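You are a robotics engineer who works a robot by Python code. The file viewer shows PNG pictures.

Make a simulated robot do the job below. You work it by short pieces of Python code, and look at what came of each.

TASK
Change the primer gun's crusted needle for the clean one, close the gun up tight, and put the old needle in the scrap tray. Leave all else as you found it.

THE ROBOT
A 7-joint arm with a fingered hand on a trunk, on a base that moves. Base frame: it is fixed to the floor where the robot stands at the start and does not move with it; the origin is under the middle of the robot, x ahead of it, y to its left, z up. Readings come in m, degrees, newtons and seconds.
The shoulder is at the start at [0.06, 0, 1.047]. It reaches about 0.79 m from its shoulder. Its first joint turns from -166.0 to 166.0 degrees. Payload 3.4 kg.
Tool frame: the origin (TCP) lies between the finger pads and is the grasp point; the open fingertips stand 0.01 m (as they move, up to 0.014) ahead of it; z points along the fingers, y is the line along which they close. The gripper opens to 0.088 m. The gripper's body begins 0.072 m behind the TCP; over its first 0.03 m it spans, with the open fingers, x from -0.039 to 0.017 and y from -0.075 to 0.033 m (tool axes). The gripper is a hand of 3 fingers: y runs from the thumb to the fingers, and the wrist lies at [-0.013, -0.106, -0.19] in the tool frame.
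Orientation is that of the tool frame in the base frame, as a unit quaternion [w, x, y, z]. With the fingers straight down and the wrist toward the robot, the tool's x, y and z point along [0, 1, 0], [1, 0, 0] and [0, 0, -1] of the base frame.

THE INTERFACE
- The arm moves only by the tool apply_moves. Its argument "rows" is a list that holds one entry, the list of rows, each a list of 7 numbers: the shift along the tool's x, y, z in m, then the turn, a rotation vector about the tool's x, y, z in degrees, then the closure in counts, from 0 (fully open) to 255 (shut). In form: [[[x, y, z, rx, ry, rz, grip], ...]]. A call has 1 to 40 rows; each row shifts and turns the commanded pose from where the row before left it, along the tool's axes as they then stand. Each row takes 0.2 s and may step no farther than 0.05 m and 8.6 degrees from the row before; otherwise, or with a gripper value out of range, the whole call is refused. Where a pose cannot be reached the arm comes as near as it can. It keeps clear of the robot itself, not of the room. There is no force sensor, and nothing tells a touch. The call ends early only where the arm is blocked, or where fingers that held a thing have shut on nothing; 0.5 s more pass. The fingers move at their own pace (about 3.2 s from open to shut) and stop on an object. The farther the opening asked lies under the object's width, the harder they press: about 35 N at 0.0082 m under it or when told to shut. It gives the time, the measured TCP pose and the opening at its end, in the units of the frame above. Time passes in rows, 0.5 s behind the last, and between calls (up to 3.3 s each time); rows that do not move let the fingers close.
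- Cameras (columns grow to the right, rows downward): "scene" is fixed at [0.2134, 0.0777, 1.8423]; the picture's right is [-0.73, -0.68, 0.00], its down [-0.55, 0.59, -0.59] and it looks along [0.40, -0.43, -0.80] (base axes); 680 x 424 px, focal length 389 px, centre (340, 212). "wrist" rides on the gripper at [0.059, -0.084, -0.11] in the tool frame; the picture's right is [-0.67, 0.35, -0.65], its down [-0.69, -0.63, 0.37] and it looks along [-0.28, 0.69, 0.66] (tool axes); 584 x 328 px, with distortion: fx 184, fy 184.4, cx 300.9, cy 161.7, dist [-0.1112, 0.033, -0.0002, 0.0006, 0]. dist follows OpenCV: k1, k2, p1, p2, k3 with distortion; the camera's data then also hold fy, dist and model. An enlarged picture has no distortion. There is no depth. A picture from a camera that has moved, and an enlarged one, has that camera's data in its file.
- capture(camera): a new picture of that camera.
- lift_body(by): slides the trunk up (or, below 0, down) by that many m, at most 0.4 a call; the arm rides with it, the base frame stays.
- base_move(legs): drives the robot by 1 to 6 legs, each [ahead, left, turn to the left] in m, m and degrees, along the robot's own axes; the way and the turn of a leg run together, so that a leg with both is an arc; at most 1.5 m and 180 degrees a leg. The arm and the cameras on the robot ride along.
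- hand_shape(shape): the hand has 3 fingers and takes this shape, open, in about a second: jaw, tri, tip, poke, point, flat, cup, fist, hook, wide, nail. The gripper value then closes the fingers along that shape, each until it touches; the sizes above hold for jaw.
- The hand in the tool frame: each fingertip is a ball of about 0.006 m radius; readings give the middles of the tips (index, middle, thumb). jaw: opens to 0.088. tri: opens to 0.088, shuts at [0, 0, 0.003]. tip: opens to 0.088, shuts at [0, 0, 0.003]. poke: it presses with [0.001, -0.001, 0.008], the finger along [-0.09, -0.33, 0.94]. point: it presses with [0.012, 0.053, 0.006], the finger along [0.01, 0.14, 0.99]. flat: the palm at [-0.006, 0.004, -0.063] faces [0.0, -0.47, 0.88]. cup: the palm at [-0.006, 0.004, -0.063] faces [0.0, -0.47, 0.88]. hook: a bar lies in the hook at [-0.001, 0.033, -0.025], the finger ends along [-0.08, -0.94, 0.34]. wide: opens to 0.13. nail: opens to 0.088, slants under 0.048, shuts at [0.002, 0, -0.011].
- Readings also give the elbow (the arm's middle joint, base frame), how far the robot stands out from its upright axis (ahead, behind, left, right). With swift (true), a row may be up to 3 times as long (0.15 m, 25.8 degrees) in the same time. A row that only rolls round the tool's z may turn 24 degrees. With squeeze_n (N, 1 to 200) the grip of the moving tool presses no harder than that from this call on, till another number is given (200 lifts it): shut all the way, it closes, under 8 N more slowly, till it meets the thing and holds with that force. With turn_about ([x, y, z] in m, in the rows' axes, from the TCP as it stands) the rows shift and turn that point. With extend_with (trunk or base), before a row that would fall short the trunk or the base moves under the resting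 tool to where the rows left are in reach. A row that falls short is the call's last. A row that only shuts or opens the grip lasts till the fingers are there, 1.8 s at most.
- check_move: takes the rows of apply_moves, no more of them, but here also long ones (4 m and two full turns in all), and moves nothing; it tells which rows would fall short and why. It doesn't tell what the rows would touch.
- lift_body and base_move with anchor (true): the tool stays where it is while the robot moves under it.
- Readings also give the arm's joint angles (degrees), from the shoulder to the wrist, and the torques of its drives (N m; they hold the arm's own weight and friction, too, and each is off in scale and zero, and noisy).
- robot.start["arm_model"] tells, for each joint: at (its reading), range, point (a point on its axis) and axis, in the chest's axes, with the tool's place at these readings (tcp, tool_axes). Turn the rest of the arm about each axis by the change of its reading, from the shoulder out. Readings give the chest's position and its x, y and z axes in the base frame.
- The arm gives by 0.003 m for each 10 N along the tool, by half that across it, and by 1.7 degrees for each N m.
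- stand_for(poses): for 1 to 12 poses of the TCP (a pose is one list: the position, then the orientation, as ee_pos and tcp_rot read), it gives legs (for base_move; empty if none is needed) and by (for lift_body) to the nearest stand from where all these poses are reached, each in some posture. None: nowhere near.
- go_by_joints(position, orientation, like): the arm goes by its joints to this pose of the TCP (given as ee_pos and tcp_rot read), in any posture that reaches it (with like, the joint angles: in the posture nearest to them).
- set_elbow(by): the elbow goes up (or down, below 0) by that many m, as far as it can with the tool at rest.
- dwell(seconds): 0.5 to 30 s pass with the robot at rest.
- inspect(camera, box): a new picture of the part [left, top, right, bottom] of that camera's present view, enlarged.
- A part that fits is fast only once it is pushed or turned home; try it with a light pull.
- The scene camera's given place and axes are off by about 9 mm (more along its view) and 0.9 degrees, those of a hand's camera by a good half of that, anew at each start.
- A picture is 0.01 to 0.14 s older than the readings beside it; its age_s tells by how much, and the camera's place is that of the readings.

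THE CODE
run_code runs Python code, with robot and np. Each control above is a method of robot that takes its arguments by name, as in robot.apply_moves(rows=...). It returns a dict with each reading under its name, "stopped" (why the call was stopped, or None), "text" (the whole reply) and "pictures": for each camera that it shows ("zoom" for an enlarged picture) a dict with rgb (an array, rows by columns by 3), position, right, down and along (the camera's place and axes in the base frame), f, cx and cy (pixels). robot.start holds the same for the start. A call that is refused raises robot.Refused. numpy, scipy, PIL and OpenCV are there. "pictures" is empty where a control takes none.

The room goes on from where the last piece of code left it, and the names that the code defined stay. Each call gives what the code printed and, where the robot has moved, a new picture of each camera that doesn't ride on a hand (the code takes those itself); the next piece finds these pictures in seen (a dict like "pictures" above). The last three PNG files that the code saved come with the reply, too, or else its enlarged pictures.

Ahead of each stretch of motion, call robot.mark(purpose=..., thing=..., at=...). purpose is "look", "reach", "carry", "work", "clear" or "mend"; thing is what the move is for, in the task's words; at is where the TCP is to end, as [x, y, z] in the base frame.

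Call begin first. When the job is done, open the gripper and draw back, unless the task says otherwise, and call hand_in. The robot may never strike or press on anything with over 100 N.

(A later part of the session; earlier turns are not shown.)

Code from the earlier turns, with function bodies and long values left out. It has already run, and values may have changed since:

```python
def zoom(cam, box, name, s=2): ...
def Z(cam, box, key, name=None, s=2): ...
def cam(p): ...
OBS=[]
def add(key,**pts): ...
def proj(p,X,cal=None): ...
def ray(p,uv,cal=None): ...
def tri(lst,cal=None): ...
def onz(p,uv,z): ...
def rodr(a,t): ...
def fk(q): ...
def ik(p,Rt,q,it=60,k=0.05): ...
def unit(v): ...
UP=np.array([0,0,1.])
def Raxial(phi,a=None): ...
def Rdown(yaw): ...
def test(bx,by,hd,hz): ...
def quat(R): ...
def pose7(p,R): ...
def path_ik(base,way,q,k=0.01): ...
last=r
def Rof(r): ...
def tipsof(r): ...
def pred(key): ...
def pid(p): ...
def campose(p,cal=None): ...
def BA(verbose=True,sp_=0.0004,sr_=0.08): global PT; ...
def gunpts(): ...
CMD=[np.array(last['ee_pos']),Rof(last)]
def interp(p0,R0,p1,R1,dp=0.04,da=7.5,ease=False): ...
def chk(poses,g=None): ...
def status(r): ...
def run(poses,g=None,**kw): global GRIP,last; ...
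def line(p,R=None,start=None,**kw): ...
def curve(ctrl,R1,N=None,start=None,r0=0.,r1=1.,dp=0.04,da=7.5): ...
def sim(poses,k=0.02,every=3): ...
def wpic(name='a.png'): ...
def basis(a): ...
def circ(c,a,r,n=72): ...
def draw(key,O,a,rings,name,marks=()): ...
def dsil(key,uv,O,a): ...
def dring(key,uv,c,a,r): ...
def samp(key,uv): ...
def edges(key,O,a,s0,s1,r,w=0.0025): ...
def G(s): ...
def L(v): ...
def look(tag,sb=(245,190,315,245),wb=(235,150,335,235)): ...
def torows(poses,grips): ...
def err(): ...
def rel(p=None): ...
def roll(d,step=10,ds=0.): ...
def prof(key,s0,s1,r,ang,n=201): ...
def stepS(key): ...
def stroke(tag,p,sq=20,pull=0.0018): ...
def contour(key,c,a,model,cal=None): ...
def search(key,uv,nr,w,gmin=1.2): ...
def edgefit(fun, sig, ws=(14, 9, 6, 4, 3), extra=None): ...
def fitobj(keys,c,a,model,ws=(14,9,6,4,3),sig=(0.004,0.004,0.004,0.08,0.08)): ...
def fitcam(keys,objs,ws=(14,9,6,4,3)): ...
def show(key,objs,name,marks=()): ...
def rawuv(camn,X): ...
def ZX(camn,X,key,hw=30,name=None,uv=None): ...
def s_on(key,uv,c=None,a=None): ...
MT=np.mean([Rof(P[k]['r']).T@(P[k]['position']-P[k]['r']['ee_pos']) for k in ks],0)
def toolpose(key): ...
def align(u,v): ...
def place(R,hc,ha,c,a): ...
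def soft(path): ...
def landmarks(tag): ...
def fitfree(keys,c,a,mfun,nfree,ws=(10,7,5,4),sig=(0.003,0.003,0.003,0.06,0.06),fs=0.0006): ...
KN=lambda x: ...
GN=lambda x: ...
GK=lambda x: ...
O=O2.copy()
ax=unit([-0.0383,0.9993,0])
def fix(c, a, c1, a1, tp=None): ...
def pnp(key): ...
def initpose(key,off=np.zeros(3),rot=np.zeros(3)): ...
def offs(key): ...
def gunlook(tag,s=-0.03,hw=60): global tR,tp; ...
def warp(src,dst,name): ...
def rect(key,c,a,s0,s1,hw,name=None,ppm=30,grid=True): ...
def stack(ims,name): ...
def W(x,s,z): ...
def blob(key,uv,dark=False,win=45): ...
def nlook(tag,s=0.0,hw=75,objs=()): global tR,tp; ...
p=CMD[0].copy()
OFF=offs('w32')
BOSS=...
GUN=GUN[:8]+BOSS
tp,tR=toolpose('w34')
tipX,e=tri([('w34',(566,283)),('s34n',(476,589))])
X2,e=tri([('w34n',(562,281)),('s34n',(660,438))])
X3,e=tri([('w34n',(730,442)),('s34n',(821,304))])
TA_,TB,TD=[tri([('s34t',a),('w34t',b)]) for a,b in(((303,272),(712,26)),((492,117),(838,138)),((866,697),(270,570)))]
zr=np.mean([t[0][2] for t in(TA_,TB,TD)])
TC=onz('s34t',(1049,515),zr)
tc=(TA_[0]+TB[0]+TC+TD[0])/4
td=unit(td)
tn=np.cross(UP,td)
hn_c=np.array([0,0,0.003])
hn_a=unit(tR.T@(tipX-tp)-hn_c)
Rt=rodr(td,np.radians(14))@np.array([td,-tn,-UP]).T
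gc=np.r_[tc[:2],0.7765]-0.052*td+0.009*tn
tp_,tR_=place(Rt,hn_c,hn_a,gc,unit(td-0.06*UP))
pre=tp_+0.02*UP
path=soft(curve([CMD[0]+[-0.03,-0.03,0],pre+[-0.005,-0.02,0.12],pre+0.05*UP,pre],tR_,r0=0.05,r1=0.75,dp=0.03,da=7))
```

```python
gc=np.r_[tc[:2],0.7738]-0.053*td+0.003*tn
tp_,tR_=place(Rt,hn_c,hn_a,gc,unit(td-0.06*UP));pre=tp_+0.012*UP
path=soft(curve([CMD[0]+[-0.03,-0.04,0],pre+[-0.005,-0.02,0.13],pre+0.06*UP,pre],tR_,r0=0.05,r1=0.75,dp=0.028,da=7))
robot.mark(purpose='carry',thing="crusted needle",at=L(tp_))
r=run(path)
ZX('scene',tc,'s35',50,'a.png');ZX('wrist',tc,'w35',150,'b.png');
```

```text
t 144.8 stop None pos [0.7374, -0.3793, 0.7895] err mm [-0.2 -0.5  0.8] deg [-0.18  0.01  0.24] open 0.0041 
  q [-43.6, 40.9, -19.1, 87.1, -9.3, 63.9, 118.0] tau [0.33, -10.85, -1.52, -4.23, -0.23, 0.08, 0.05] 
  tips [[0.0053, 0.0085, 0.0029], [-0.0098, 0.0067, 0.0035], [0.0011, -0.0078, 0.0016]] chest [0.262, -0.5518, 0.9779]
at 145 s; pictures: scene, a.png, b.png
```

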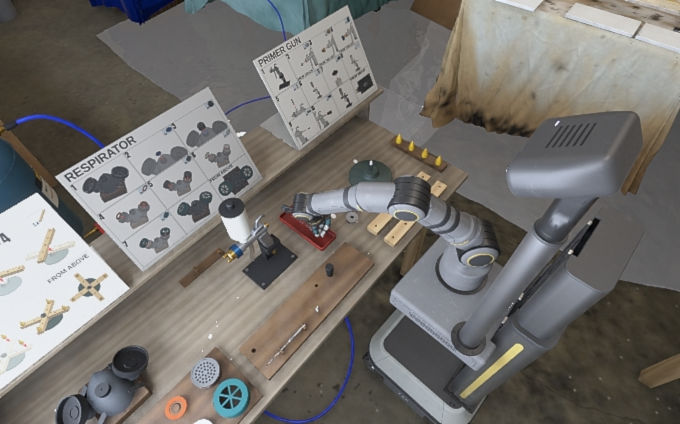

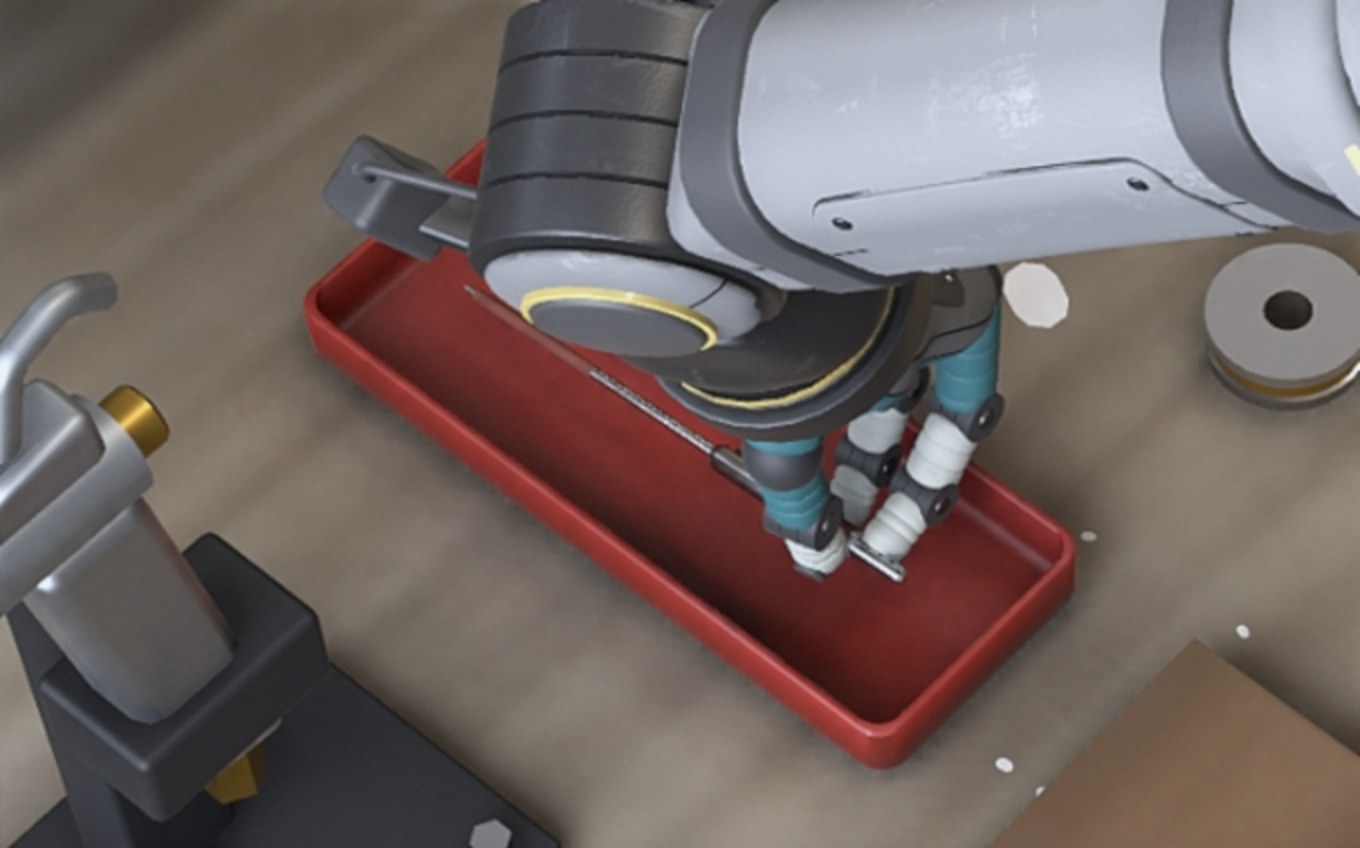

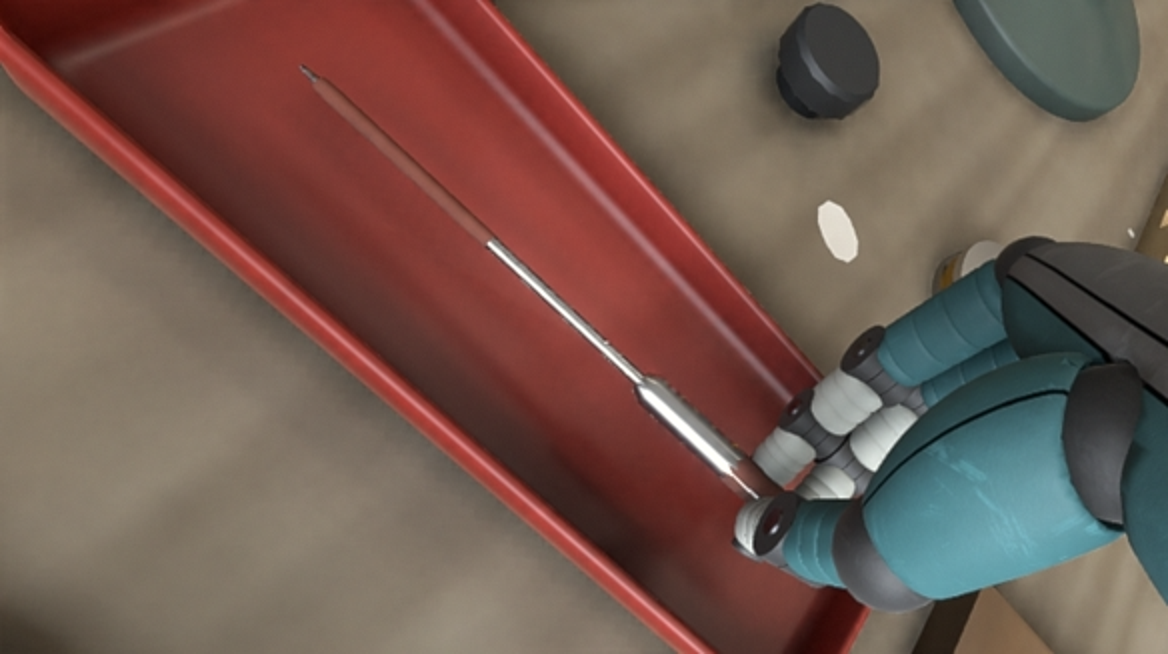

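```python
initpose('w35',*OFF);X,e=tri([('s35',(465,288)),('w35',(302,67))]);print('tip',X,e);tp,tR=toolpose('w35');print(tR.T@(X-tp))
dz=min(0.0125,X[2]-0.7645);p=CMD[0].copy();R=CMD[1]
r=run([(p-dz*u*UP,R) for u in(0.45,0.8,1)])
p=CMD[0].copy()
robot.mark(purpose='clear',thing="crusted needle",at=L(p+0.04*UP))
r=run([(p+d*UP,R) for d in(0,0.005,0.02,0.04)],190)
ZX('scene',tc,'s36',50,'a.png');ZX('wrist',tc,'w36',150,'b.png');
NE=lambda x:[('cyl',0.002,0.015,0.002,4),('cyl',0.019,0.060,0.004+x[0],10),('cyl',0.067,0.135,0.0015+x[1],10),('ring',0.0172+x[2],0.0038,-1)]
na=unit(PT['ntip']-PT['ntail'])
nc,na,NEED=fitfree(['sN','w27n','w22n','w0needle'],PT['ntail'],na,NE,3,ws=(4,3),sig=(0.001,0.0003,0.001,0.01,0.01));print(nc,na,PT['ntail'],PT['ntip'])
stack([rect('sN',nc,na,-0.004,0.15,0.012,ppm=9),rect('w27n',nc,na,-0.004,0.15,0.012,ppm=9),rect('w0needle',nc,na,-0.004,0.15,0.012,ppm=9)],'c.png')
```

```text
tip [ 0.8582 -0.3674  0.7868] [np.float64(0.73), np.float64(0.73)]
[ 0.1219 -0.0011  0.0004]
t 145.9 stop None pos [0.7379, -0.38, 0.7781] err mm [ 0.3 -1.2  1.9] deg [-0.07  0.    0.35] open 0.0041 
  q [-43.4, 42.5, -18.9, 87.0, -9.1, 62.4, 118.4] tau [0.17, -10.76, -1.48, -4.69, -0.21, 0.22, 0.05] 
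  tips [[0.0053, 0.0085, 0.0029], [-0.0098, 0.0067, 0.0035], [0.0011, -0.0078, 0.0016]] chest [0.262, -0.5518, 0.9779]
t 148.3 stop None pos [0.737, -0.379, 0.8178] err mm [-0.6 -0.2  1.6] deg [-0.07  0.    0.35] open 0.0236 
  q [-44.0, 37.9, -19.7, 86.5, -9.7, 67.3, 117.1] tau [0.48, -11.2, -1.55, -4.75, -0.25, 0.25, -0.03] 
  tips [[0.0052, 0.018, 0.003], [-0.0081, 0.018, 0.003], [0.0001, -0.0174, 0.0018]] chest [0.262, -0.5518, 0.9779]
  fit inliers 134 / 276 sd [0.0001 0.0003 0.0002 0.0018 0.0038 0.0001 0.0001 0.0003]
  free [ 0.0367 -0.0478 -0.3869]
[ 0.5535 -0.1371  0.7905] [-0.0425  0.9991  0.0026] [ 0.5536 -0.137   0.7904] [0.5476 0.0099 0.7908]
sN up = [0.952 0.04  0.304]
w27n up = [0.835 0.034 0.549]
w0needle up = [0.825 0.034 0.564]
at 148 s; pictures: scene, a.png, b.png, c.png
```

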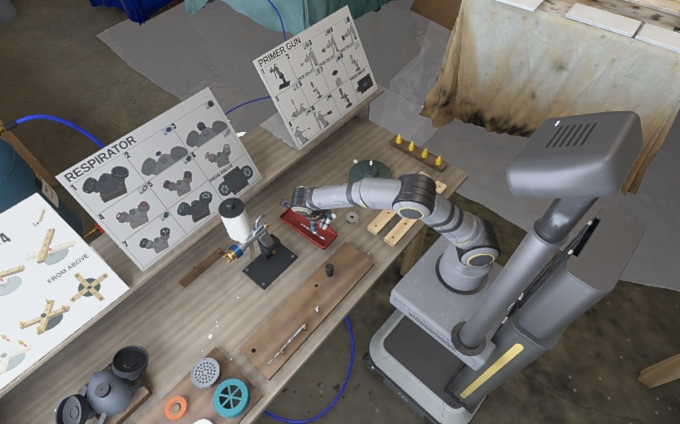

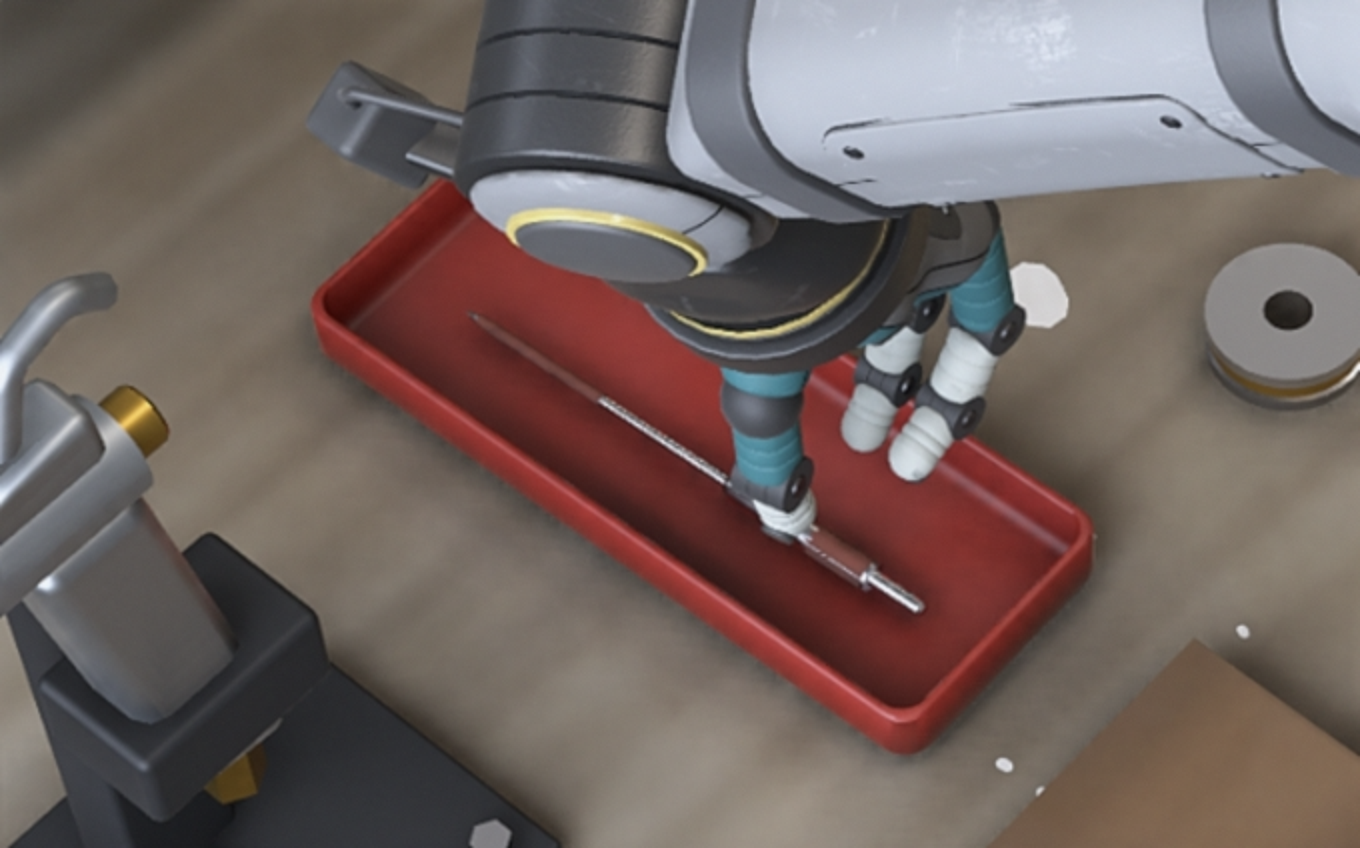

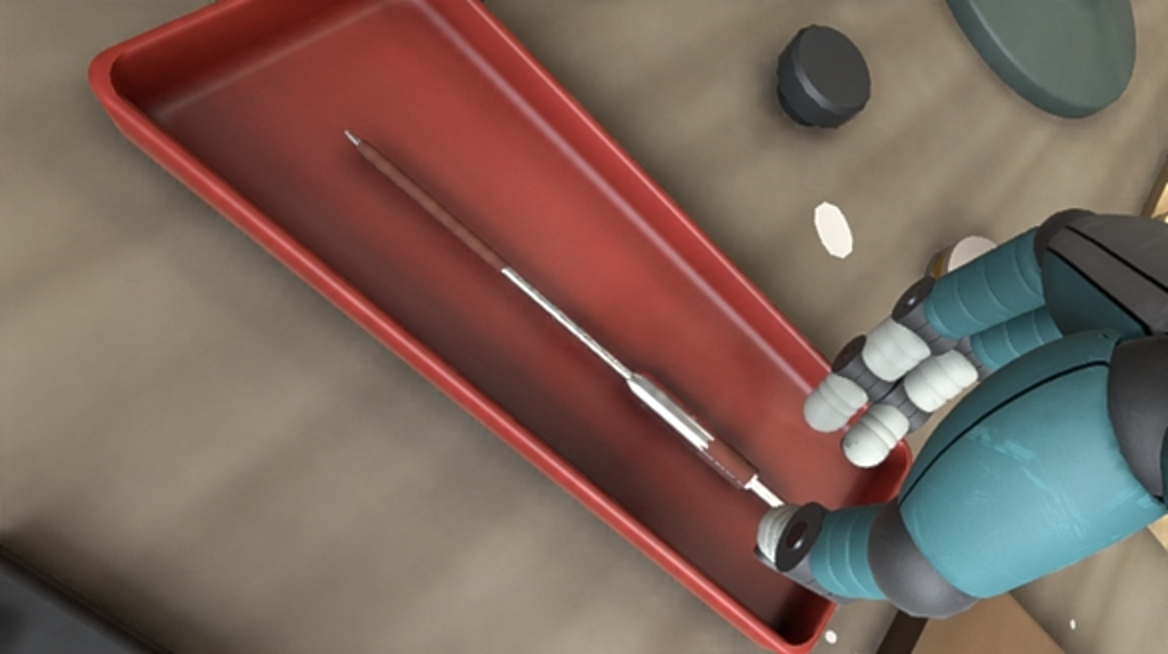

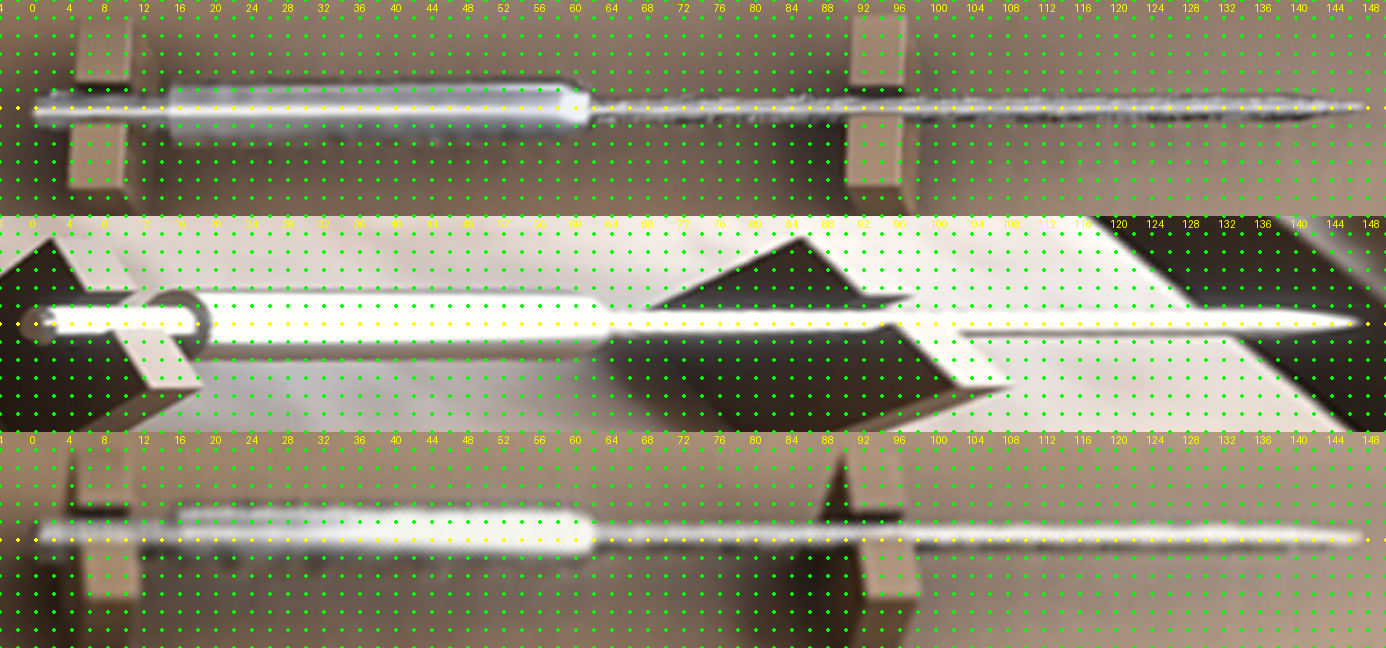

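```python
na=unit([na[0],na[1],0.001]);ne=unit(np.cross(na,UP));RP=np.array([na,ne,np.cross(na,ne)]).T
gp=nc+0.0305*na+0.0028*UP
pre=gp+0.018*UP+np.array([0.0006,0,-0.0005])
path=soft(curve([CMD[0]+[-0.04,0,0.09],[0.60,-0.33,0.93],pre+[0,-0.03,0.11],pre],RP,r0=0.03,r1=0.8,dp=0.035));print(len(path));chk(path+[(gp,RP)]);sim(path,every=2)
```

```text
16
every row is in reach
fingertips at the last pose, as now bent (base frame): [[0.569, -0.101, 0.791], [0.571, -0.115, 0.791], [0.534, -0.107, 0.792]]
0 [ 0.724 -0.377  0.841] [-48.  32. -21.  91. -12.  67. 115.] 0.0 el [ 0.44 -0.44  1.18] wr [ 0.7  -0.32  1.05] cam [ 0.77 -0.31  0.97]
2 [ 0.695 -0.365  0.873] [-55.  22. -22. 100. -19.  64. 110.] 0.0 el [ 0.41 -0.46  1.21] wr [ 0.65 -0.31  1.08] cam [ 0.72 -0.29  1.  ]
4 [ 0.662 -0.339  0.895] [-62.  14. -21. 107. -26.  62. 107.] 0.0 el [ 0.38 -0.47  1.22] wr [ 0.6  -0.29  1.1 ] cam [ 0.66 -0.25  1.02]
6 [ 0.629 -0.299  0.906] [-67.  10. -17. 110. -32.  61. 104.] 0.0 el [ 0.36 -0.48  1.23] wr [ 0.55 -0.27  1.11] cam [ 0.6  -0.21  1.03]
8 [ 0.6   -0.25   0.906] [-71.  11. -12. 110. -36.  58. 102.] 0.0 el [ 0.36 -0.48  1.23] wr [ 0.51 -0.23  1.1 ] cam [ 0.55 -0.17  1.02]
10 [ 0.576 -0.197  0.894] [-74.  15.  -8. 107. -40.  54.  98.] 0.0 el [ 0.36 -0.46  1.22] wr [ 0.47 -0.2   1.09] cam [ 0.5  -0.13  1.01]
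12 [ 0.56  -0.144  0.865] [-76.  24.  -5. 101. -44.  50.  96.] 0.0 el [ 0.36 -0.42  1.2 ] wr [ 0.45 -0.16  1.06] cam [ 0.47 -0.09  0.98]
14 [ 0.553 -0.111  0.82 ] [-78.  34.  -5.  94. -45.  48. 101.] 0.0 el [ 0.36 -0.38  1.17] wr [ 0.45 -0.13  1.01] cam [ 0.47 -0.06  0.93]
15 [ 0.553 -0.107  0.811] [-78.  36.  -6.  92. -45.  48. 101.] 0.0 el [ 0.36 -0.37  1.17] wr [ 0.45 -0.12  1.  ] cam [ 0.47 -0.05  0.92]
at 148 s; pictures: scene
```

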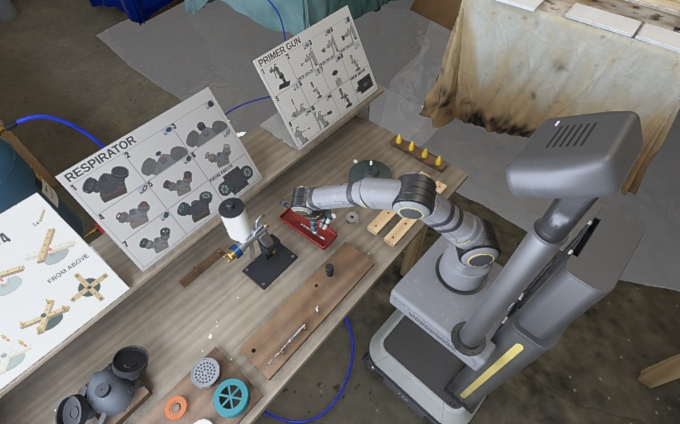

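```python
robot.mark(purpose='reach',thing="clean needle",at=L(gp))
r=run(path,190)
NEED=[('cyl',0.002,0.014,0.002,4),('cyl',0.018,0.058,0.004,10),('cyl',0.066,0.135,0.0015,10)]
ZX('scene',nc+0.06*na,'s37',45);ZX('wrist',nc+0.075*na,'w37',130);initpose('w37',*OFF);landmarks('37');tp,tR=pnp('w37');pred('w37')
print((tp-gp)*1e3)
tt=tp+np.array(last['fingertips'])@tR.T
show('s37',[],'a.png',tt);show('w37',[(nc,na,NEED)],'b.png',tt);w=wpic('c.png')
```

```text
t 151.9 stop None pos [0.5527, -0.1063, 0.8107] err mm [-0.1  0.3 -0.1] deg [-0.39  0.31 -0.17] open 0.0236 
  q [-74.8, 36.4, -1.7, 91.8, -46.8, 49.5, 102.0] tau [0.36, -10.62, -0.7, -4.68, -0.38, 0.04, 0.05] 
  tips [[0.0052, 0.018, 0.003], [-0.0081, 0.018, 0.003], [0.0001, -0.0174, 0.0018]] chest [0.2615, -0.5514, 0.9779]
landmarks [('hole1', array([-20.8, -19. ])), ('hole2', array([-19.6, -19.1])), ('sp1', array([-12.8, -21.2])), ('sp2', array([-12.7, -22.1])), ('sp3', array([-13.6, -23.9])), ('sp4', array([-15.5, -25.8])), ('sp8', array([13.7, 13.7]))]
  pnp 7 res 29.3 tool-cmd [-0.89 -1.61  0.37] [-0.09  0.32 -0.17]
w37 {'bolt1': (1166, 388), 'bolt2': (1002, 194), 'bolt3': (1033, 112), 'hole1': (526, 8), 'hole2': (1111, 595), 'ntail': (863, 544), 'ntip': (294, 40), 'sp6': (1157, 529)}
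[-0.2926 -1.6121 17.8729]
at 152 s; pictures: scene, a.png, b.png, c.png
```

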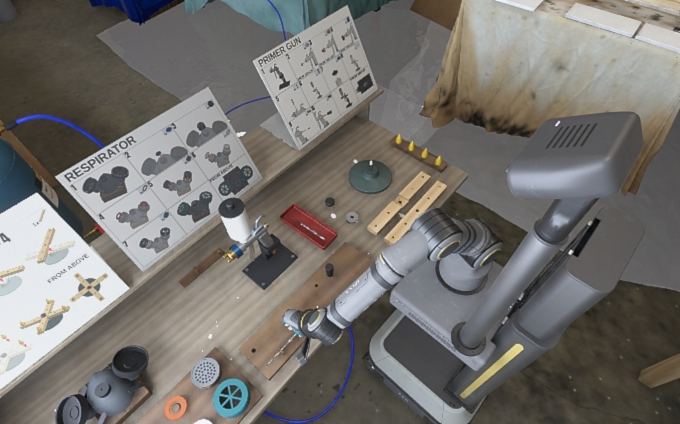

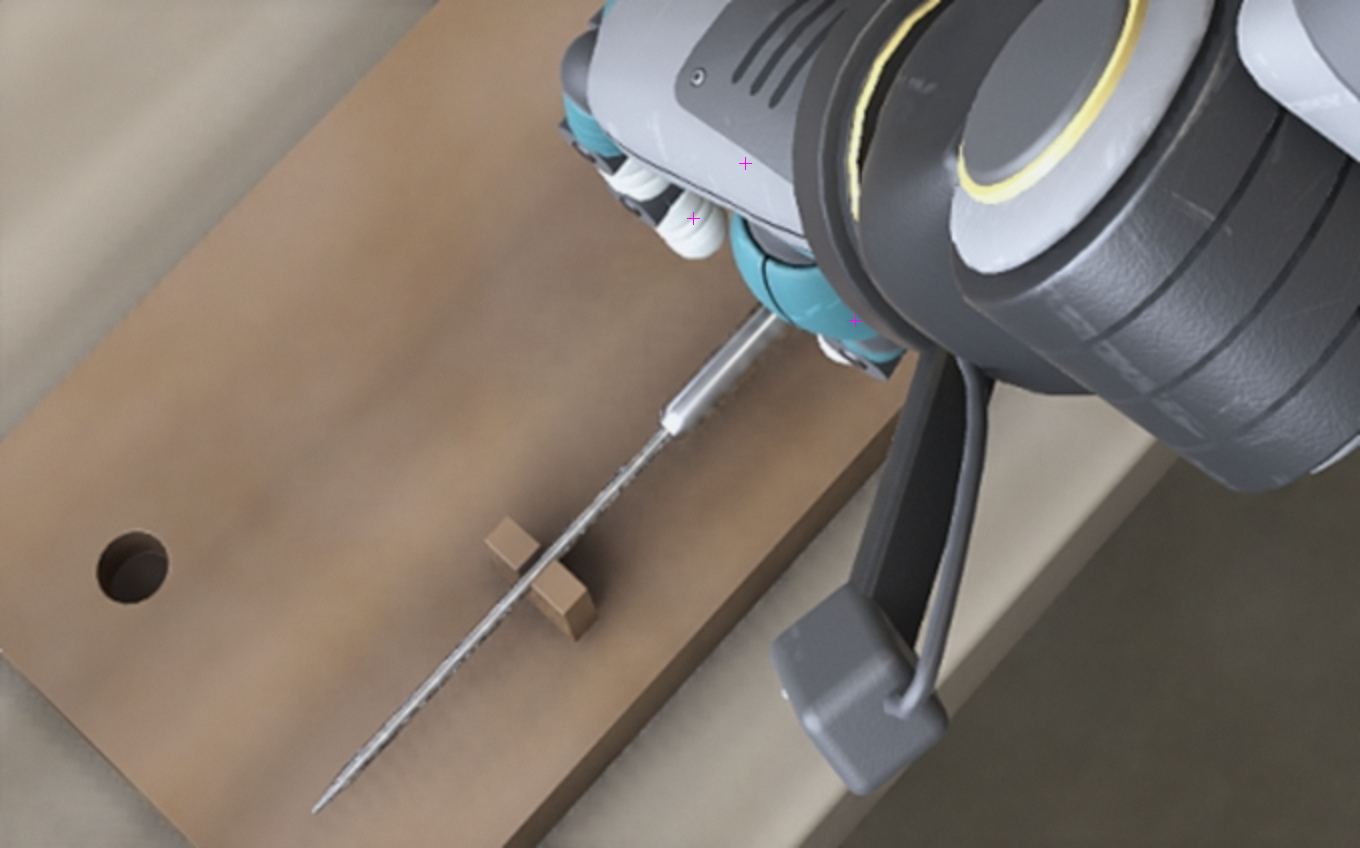

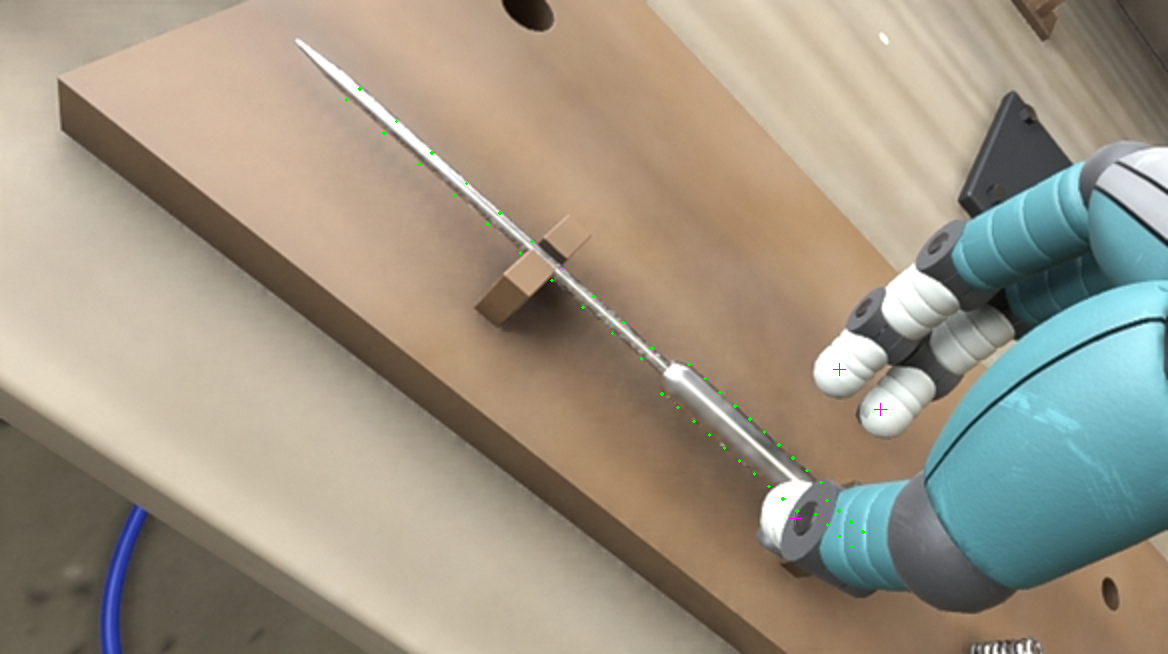

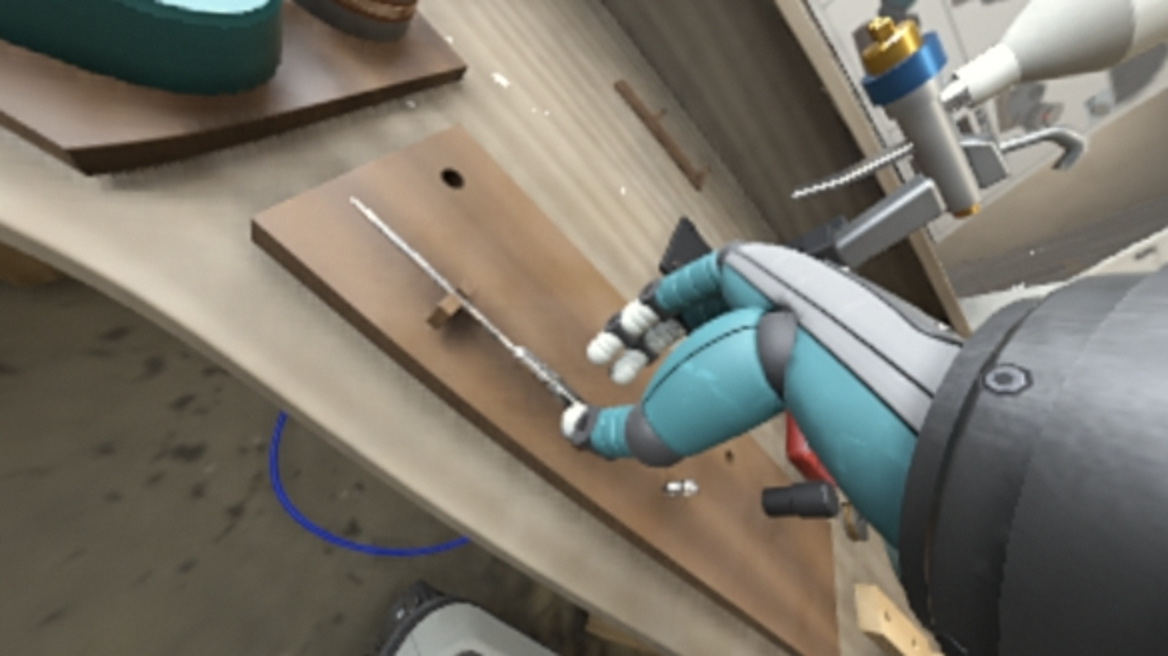

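```python
OBS[:]=[o for o in OBS if o[0]!='w37_sp8'];add('w37',ntip=(296,40));tp,tR=pnp('w37');OFFN=offs('w37')
tgt=CMD[0]+(gp-0.0003*UP-tp);Rc=RP@tR.T@CMD[1]
path=line(tgt,Rc,dp=0.007)
r=run(path,190)
ZX('wrist',nc+0.05*na,'w38',60);initpose('w38',*OFFN);landmarks('38');OBS[:]=[o for o in OBS if o[0]!='w38_sp8'];tp,tR=pnp('w38');d=(tp-gp)*1e3;print(d)
if abs(d[0])<0.9 and abs(d[1])<1.5 and -1.2<d[2]<0.6:
    r=run([tuple(CMD)],255,squeeze_n=12)
ZX('scene',nc+0.06*na,'s39',45,'a.png');ZX('wrist',nc+0.075*na,'w39',130,'b.png');show('w38',[(nc,na,NEED)],'c.png')
```

```text
pnp 7 res 1.0 tool-cmd [-1.2  -1.25  0.5 ] [-0.26  0.2  -0.26]
t 152.9 stop None pos [0.5525, -0.1061, 0.7926] err mm [-0.9 -0.7  0.1] deg [-0.31  0.04 -0.1 ] open 0.0236 
  q [-75.5, 38.5, -2.7, 92.5, -48.6, 46.8, 104.7] tau [0.4, -10.72, -0.64, -4.64, -0.3, 0.08, 0.05] 
  tips [[0.0052, 0.018, 0.003], [-0.0081, 0.018, 0.003], [0.0001, -0.0174, 0.0018]] chest [0.2615, -0.5514, 0.9779]
landmarks [('hole1', array([0.2, 0.3])), ('sp1', array([-0.3,  6.2])), ('sp2', array([2. , 5.4])), ('sp3', array([3.1, 6.3])), ('sp6', array([5.2, 8.1]))]
  pnp 5 res 1.8 tool-cmd [-0.61 -1.34 -0.13] [-0.14  0.02 -0.05]
[ 0.5874 -0.0933 -0.9333]
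t 154.5 stop None pos [0.5524, -0.1061, 0.7923] err mm [-1.  -0.7 -0.2] deg [-0.31  0.04 -0.1 ] open 0.0042 
  q [-75.5, 38.5, -2.7, 92.5, -48.6, 46.8, 104.7] tau [0.49, -11.15, -0.5, -4.57, -0.27, 0.15, 0.01] 
  tips [[0.0051, 0.0075, 0.003], [-0.0102, 0.0065, 0.0033], [0.0001, -0.008, 0.0019]] chest [0.2616, -0.5514, 0.9779]
at 155 s; pictures: scene, a.png, b.png, c.png
```

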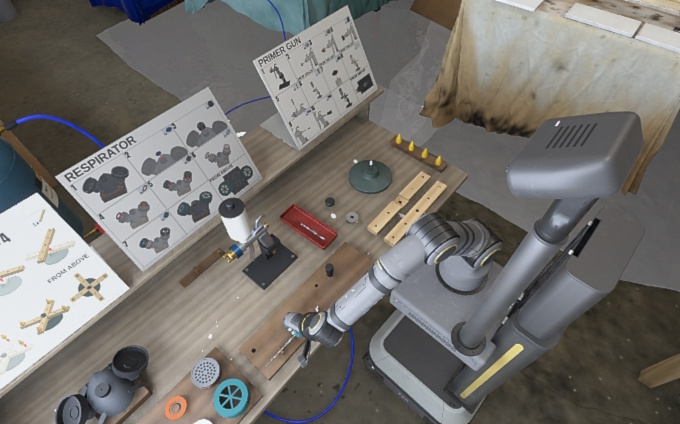

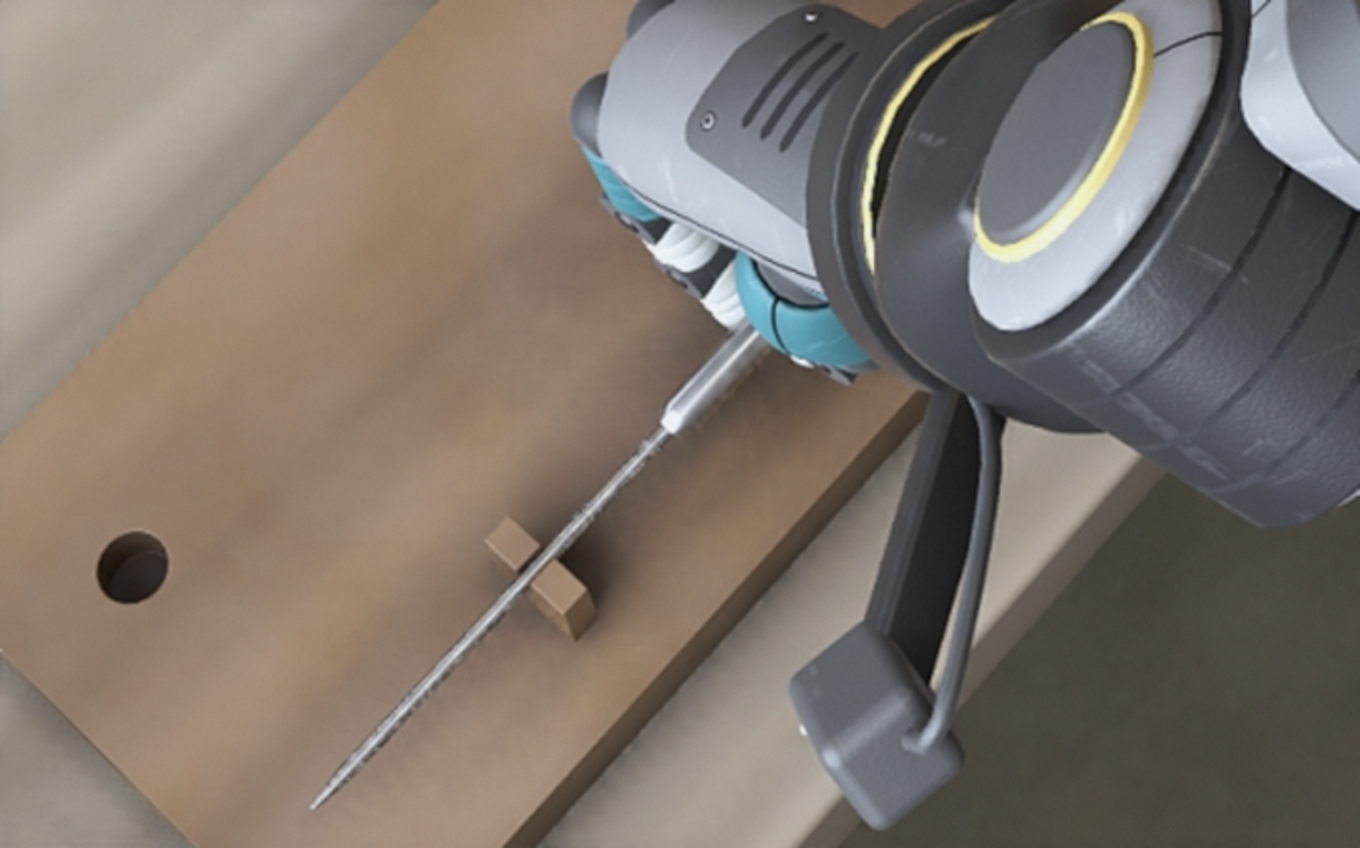

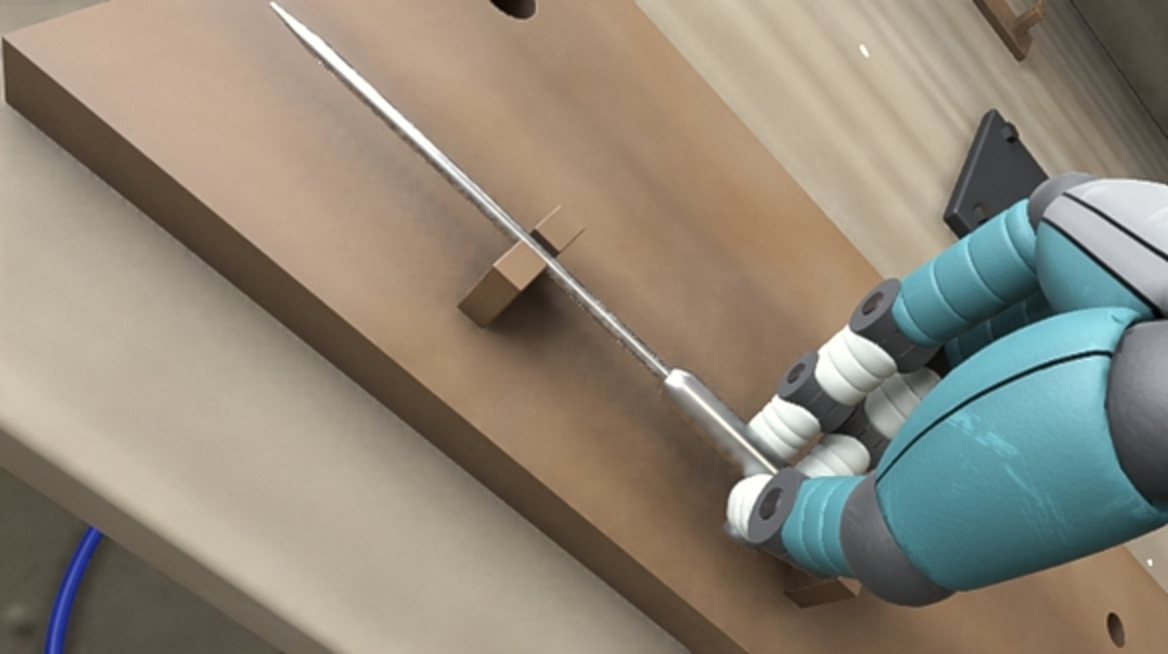

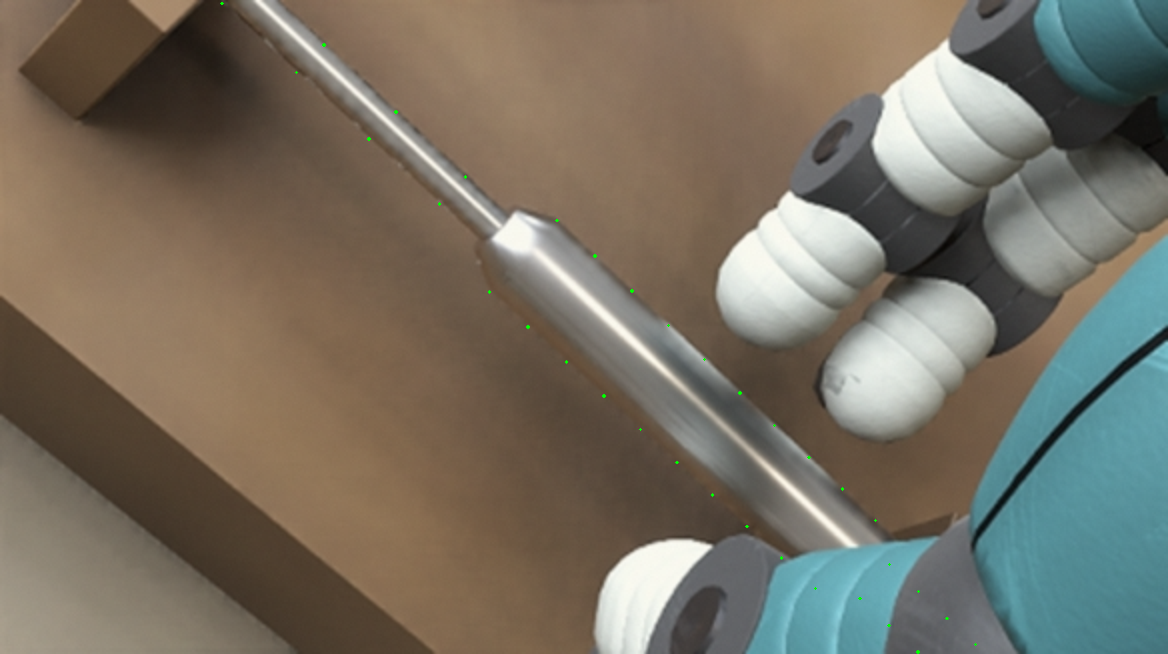

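```python
robot.mark(purpose='carry',thing="clean needle",at=L(W(0,-135,3)))
p=CMD[0].copy()
r=run([(p+d*UP,CMD[1]) for d in(0.003,0.009,0.018,0.028)])
ZX('wrist',CMD[0]+CMD[1]@[0.10,0,0.003],'w40',50,'b.png');initpose('w40',*OFFN);landmarks('40');OBS[:]=[o for o in OBS if o[0]!='w40_sp8'];tp,tR=pnp('w40')
ZX('wrist',CMD[0]+CMD[1]@[0.035,0,0.003],'w40b',60,'c.png');ZX('scene',CMD[0]+CMD[1]@[0.065,0,0.003],'s40',42,'a.png');
```

```text
t 155.8 stop None pos [0.5533, -0.1057, 0.8209] err mm [-0.1 -0.3  0.4] deg [-0.23 -0.04 -0.1 ] open 0.0035 
  q [-74.8, 35.2, -1.7, 91.9, -46.8, 49.8, 101.3] tau [0.52, -11.08, -0.27, -5.04, -0.23, 0.17, -0.02] 
  tips [[0.0063, 0.0062, 0.0027], [-0.009, 0.0068, 0.0035], [0.0, -0.0085, 0.001]] chest [0.2615, -0.5515, 0.9779]
landmarks [('hole1', array([7.9, 6.5])), ('sp1', array([ 5.4, 10.6])), ('sp2', array([ 6.8, 10. ])), ('sp3', array([ 8.1, 11.4])), ('sp4', array([ 9.2, 13. ])), ('sp6', array([ 8.2, 10.6])), ('sp7', array([8.7, 4.4])), ('sp8', array([15.9, 45.9]))]
  pnp 7 res 5.5 tool-cmd [-1.17 -0.67 -0.02] [-0.09  0.02 -0.05]
at 156 s; pictures: scene, b.png, c.png, a.png
```

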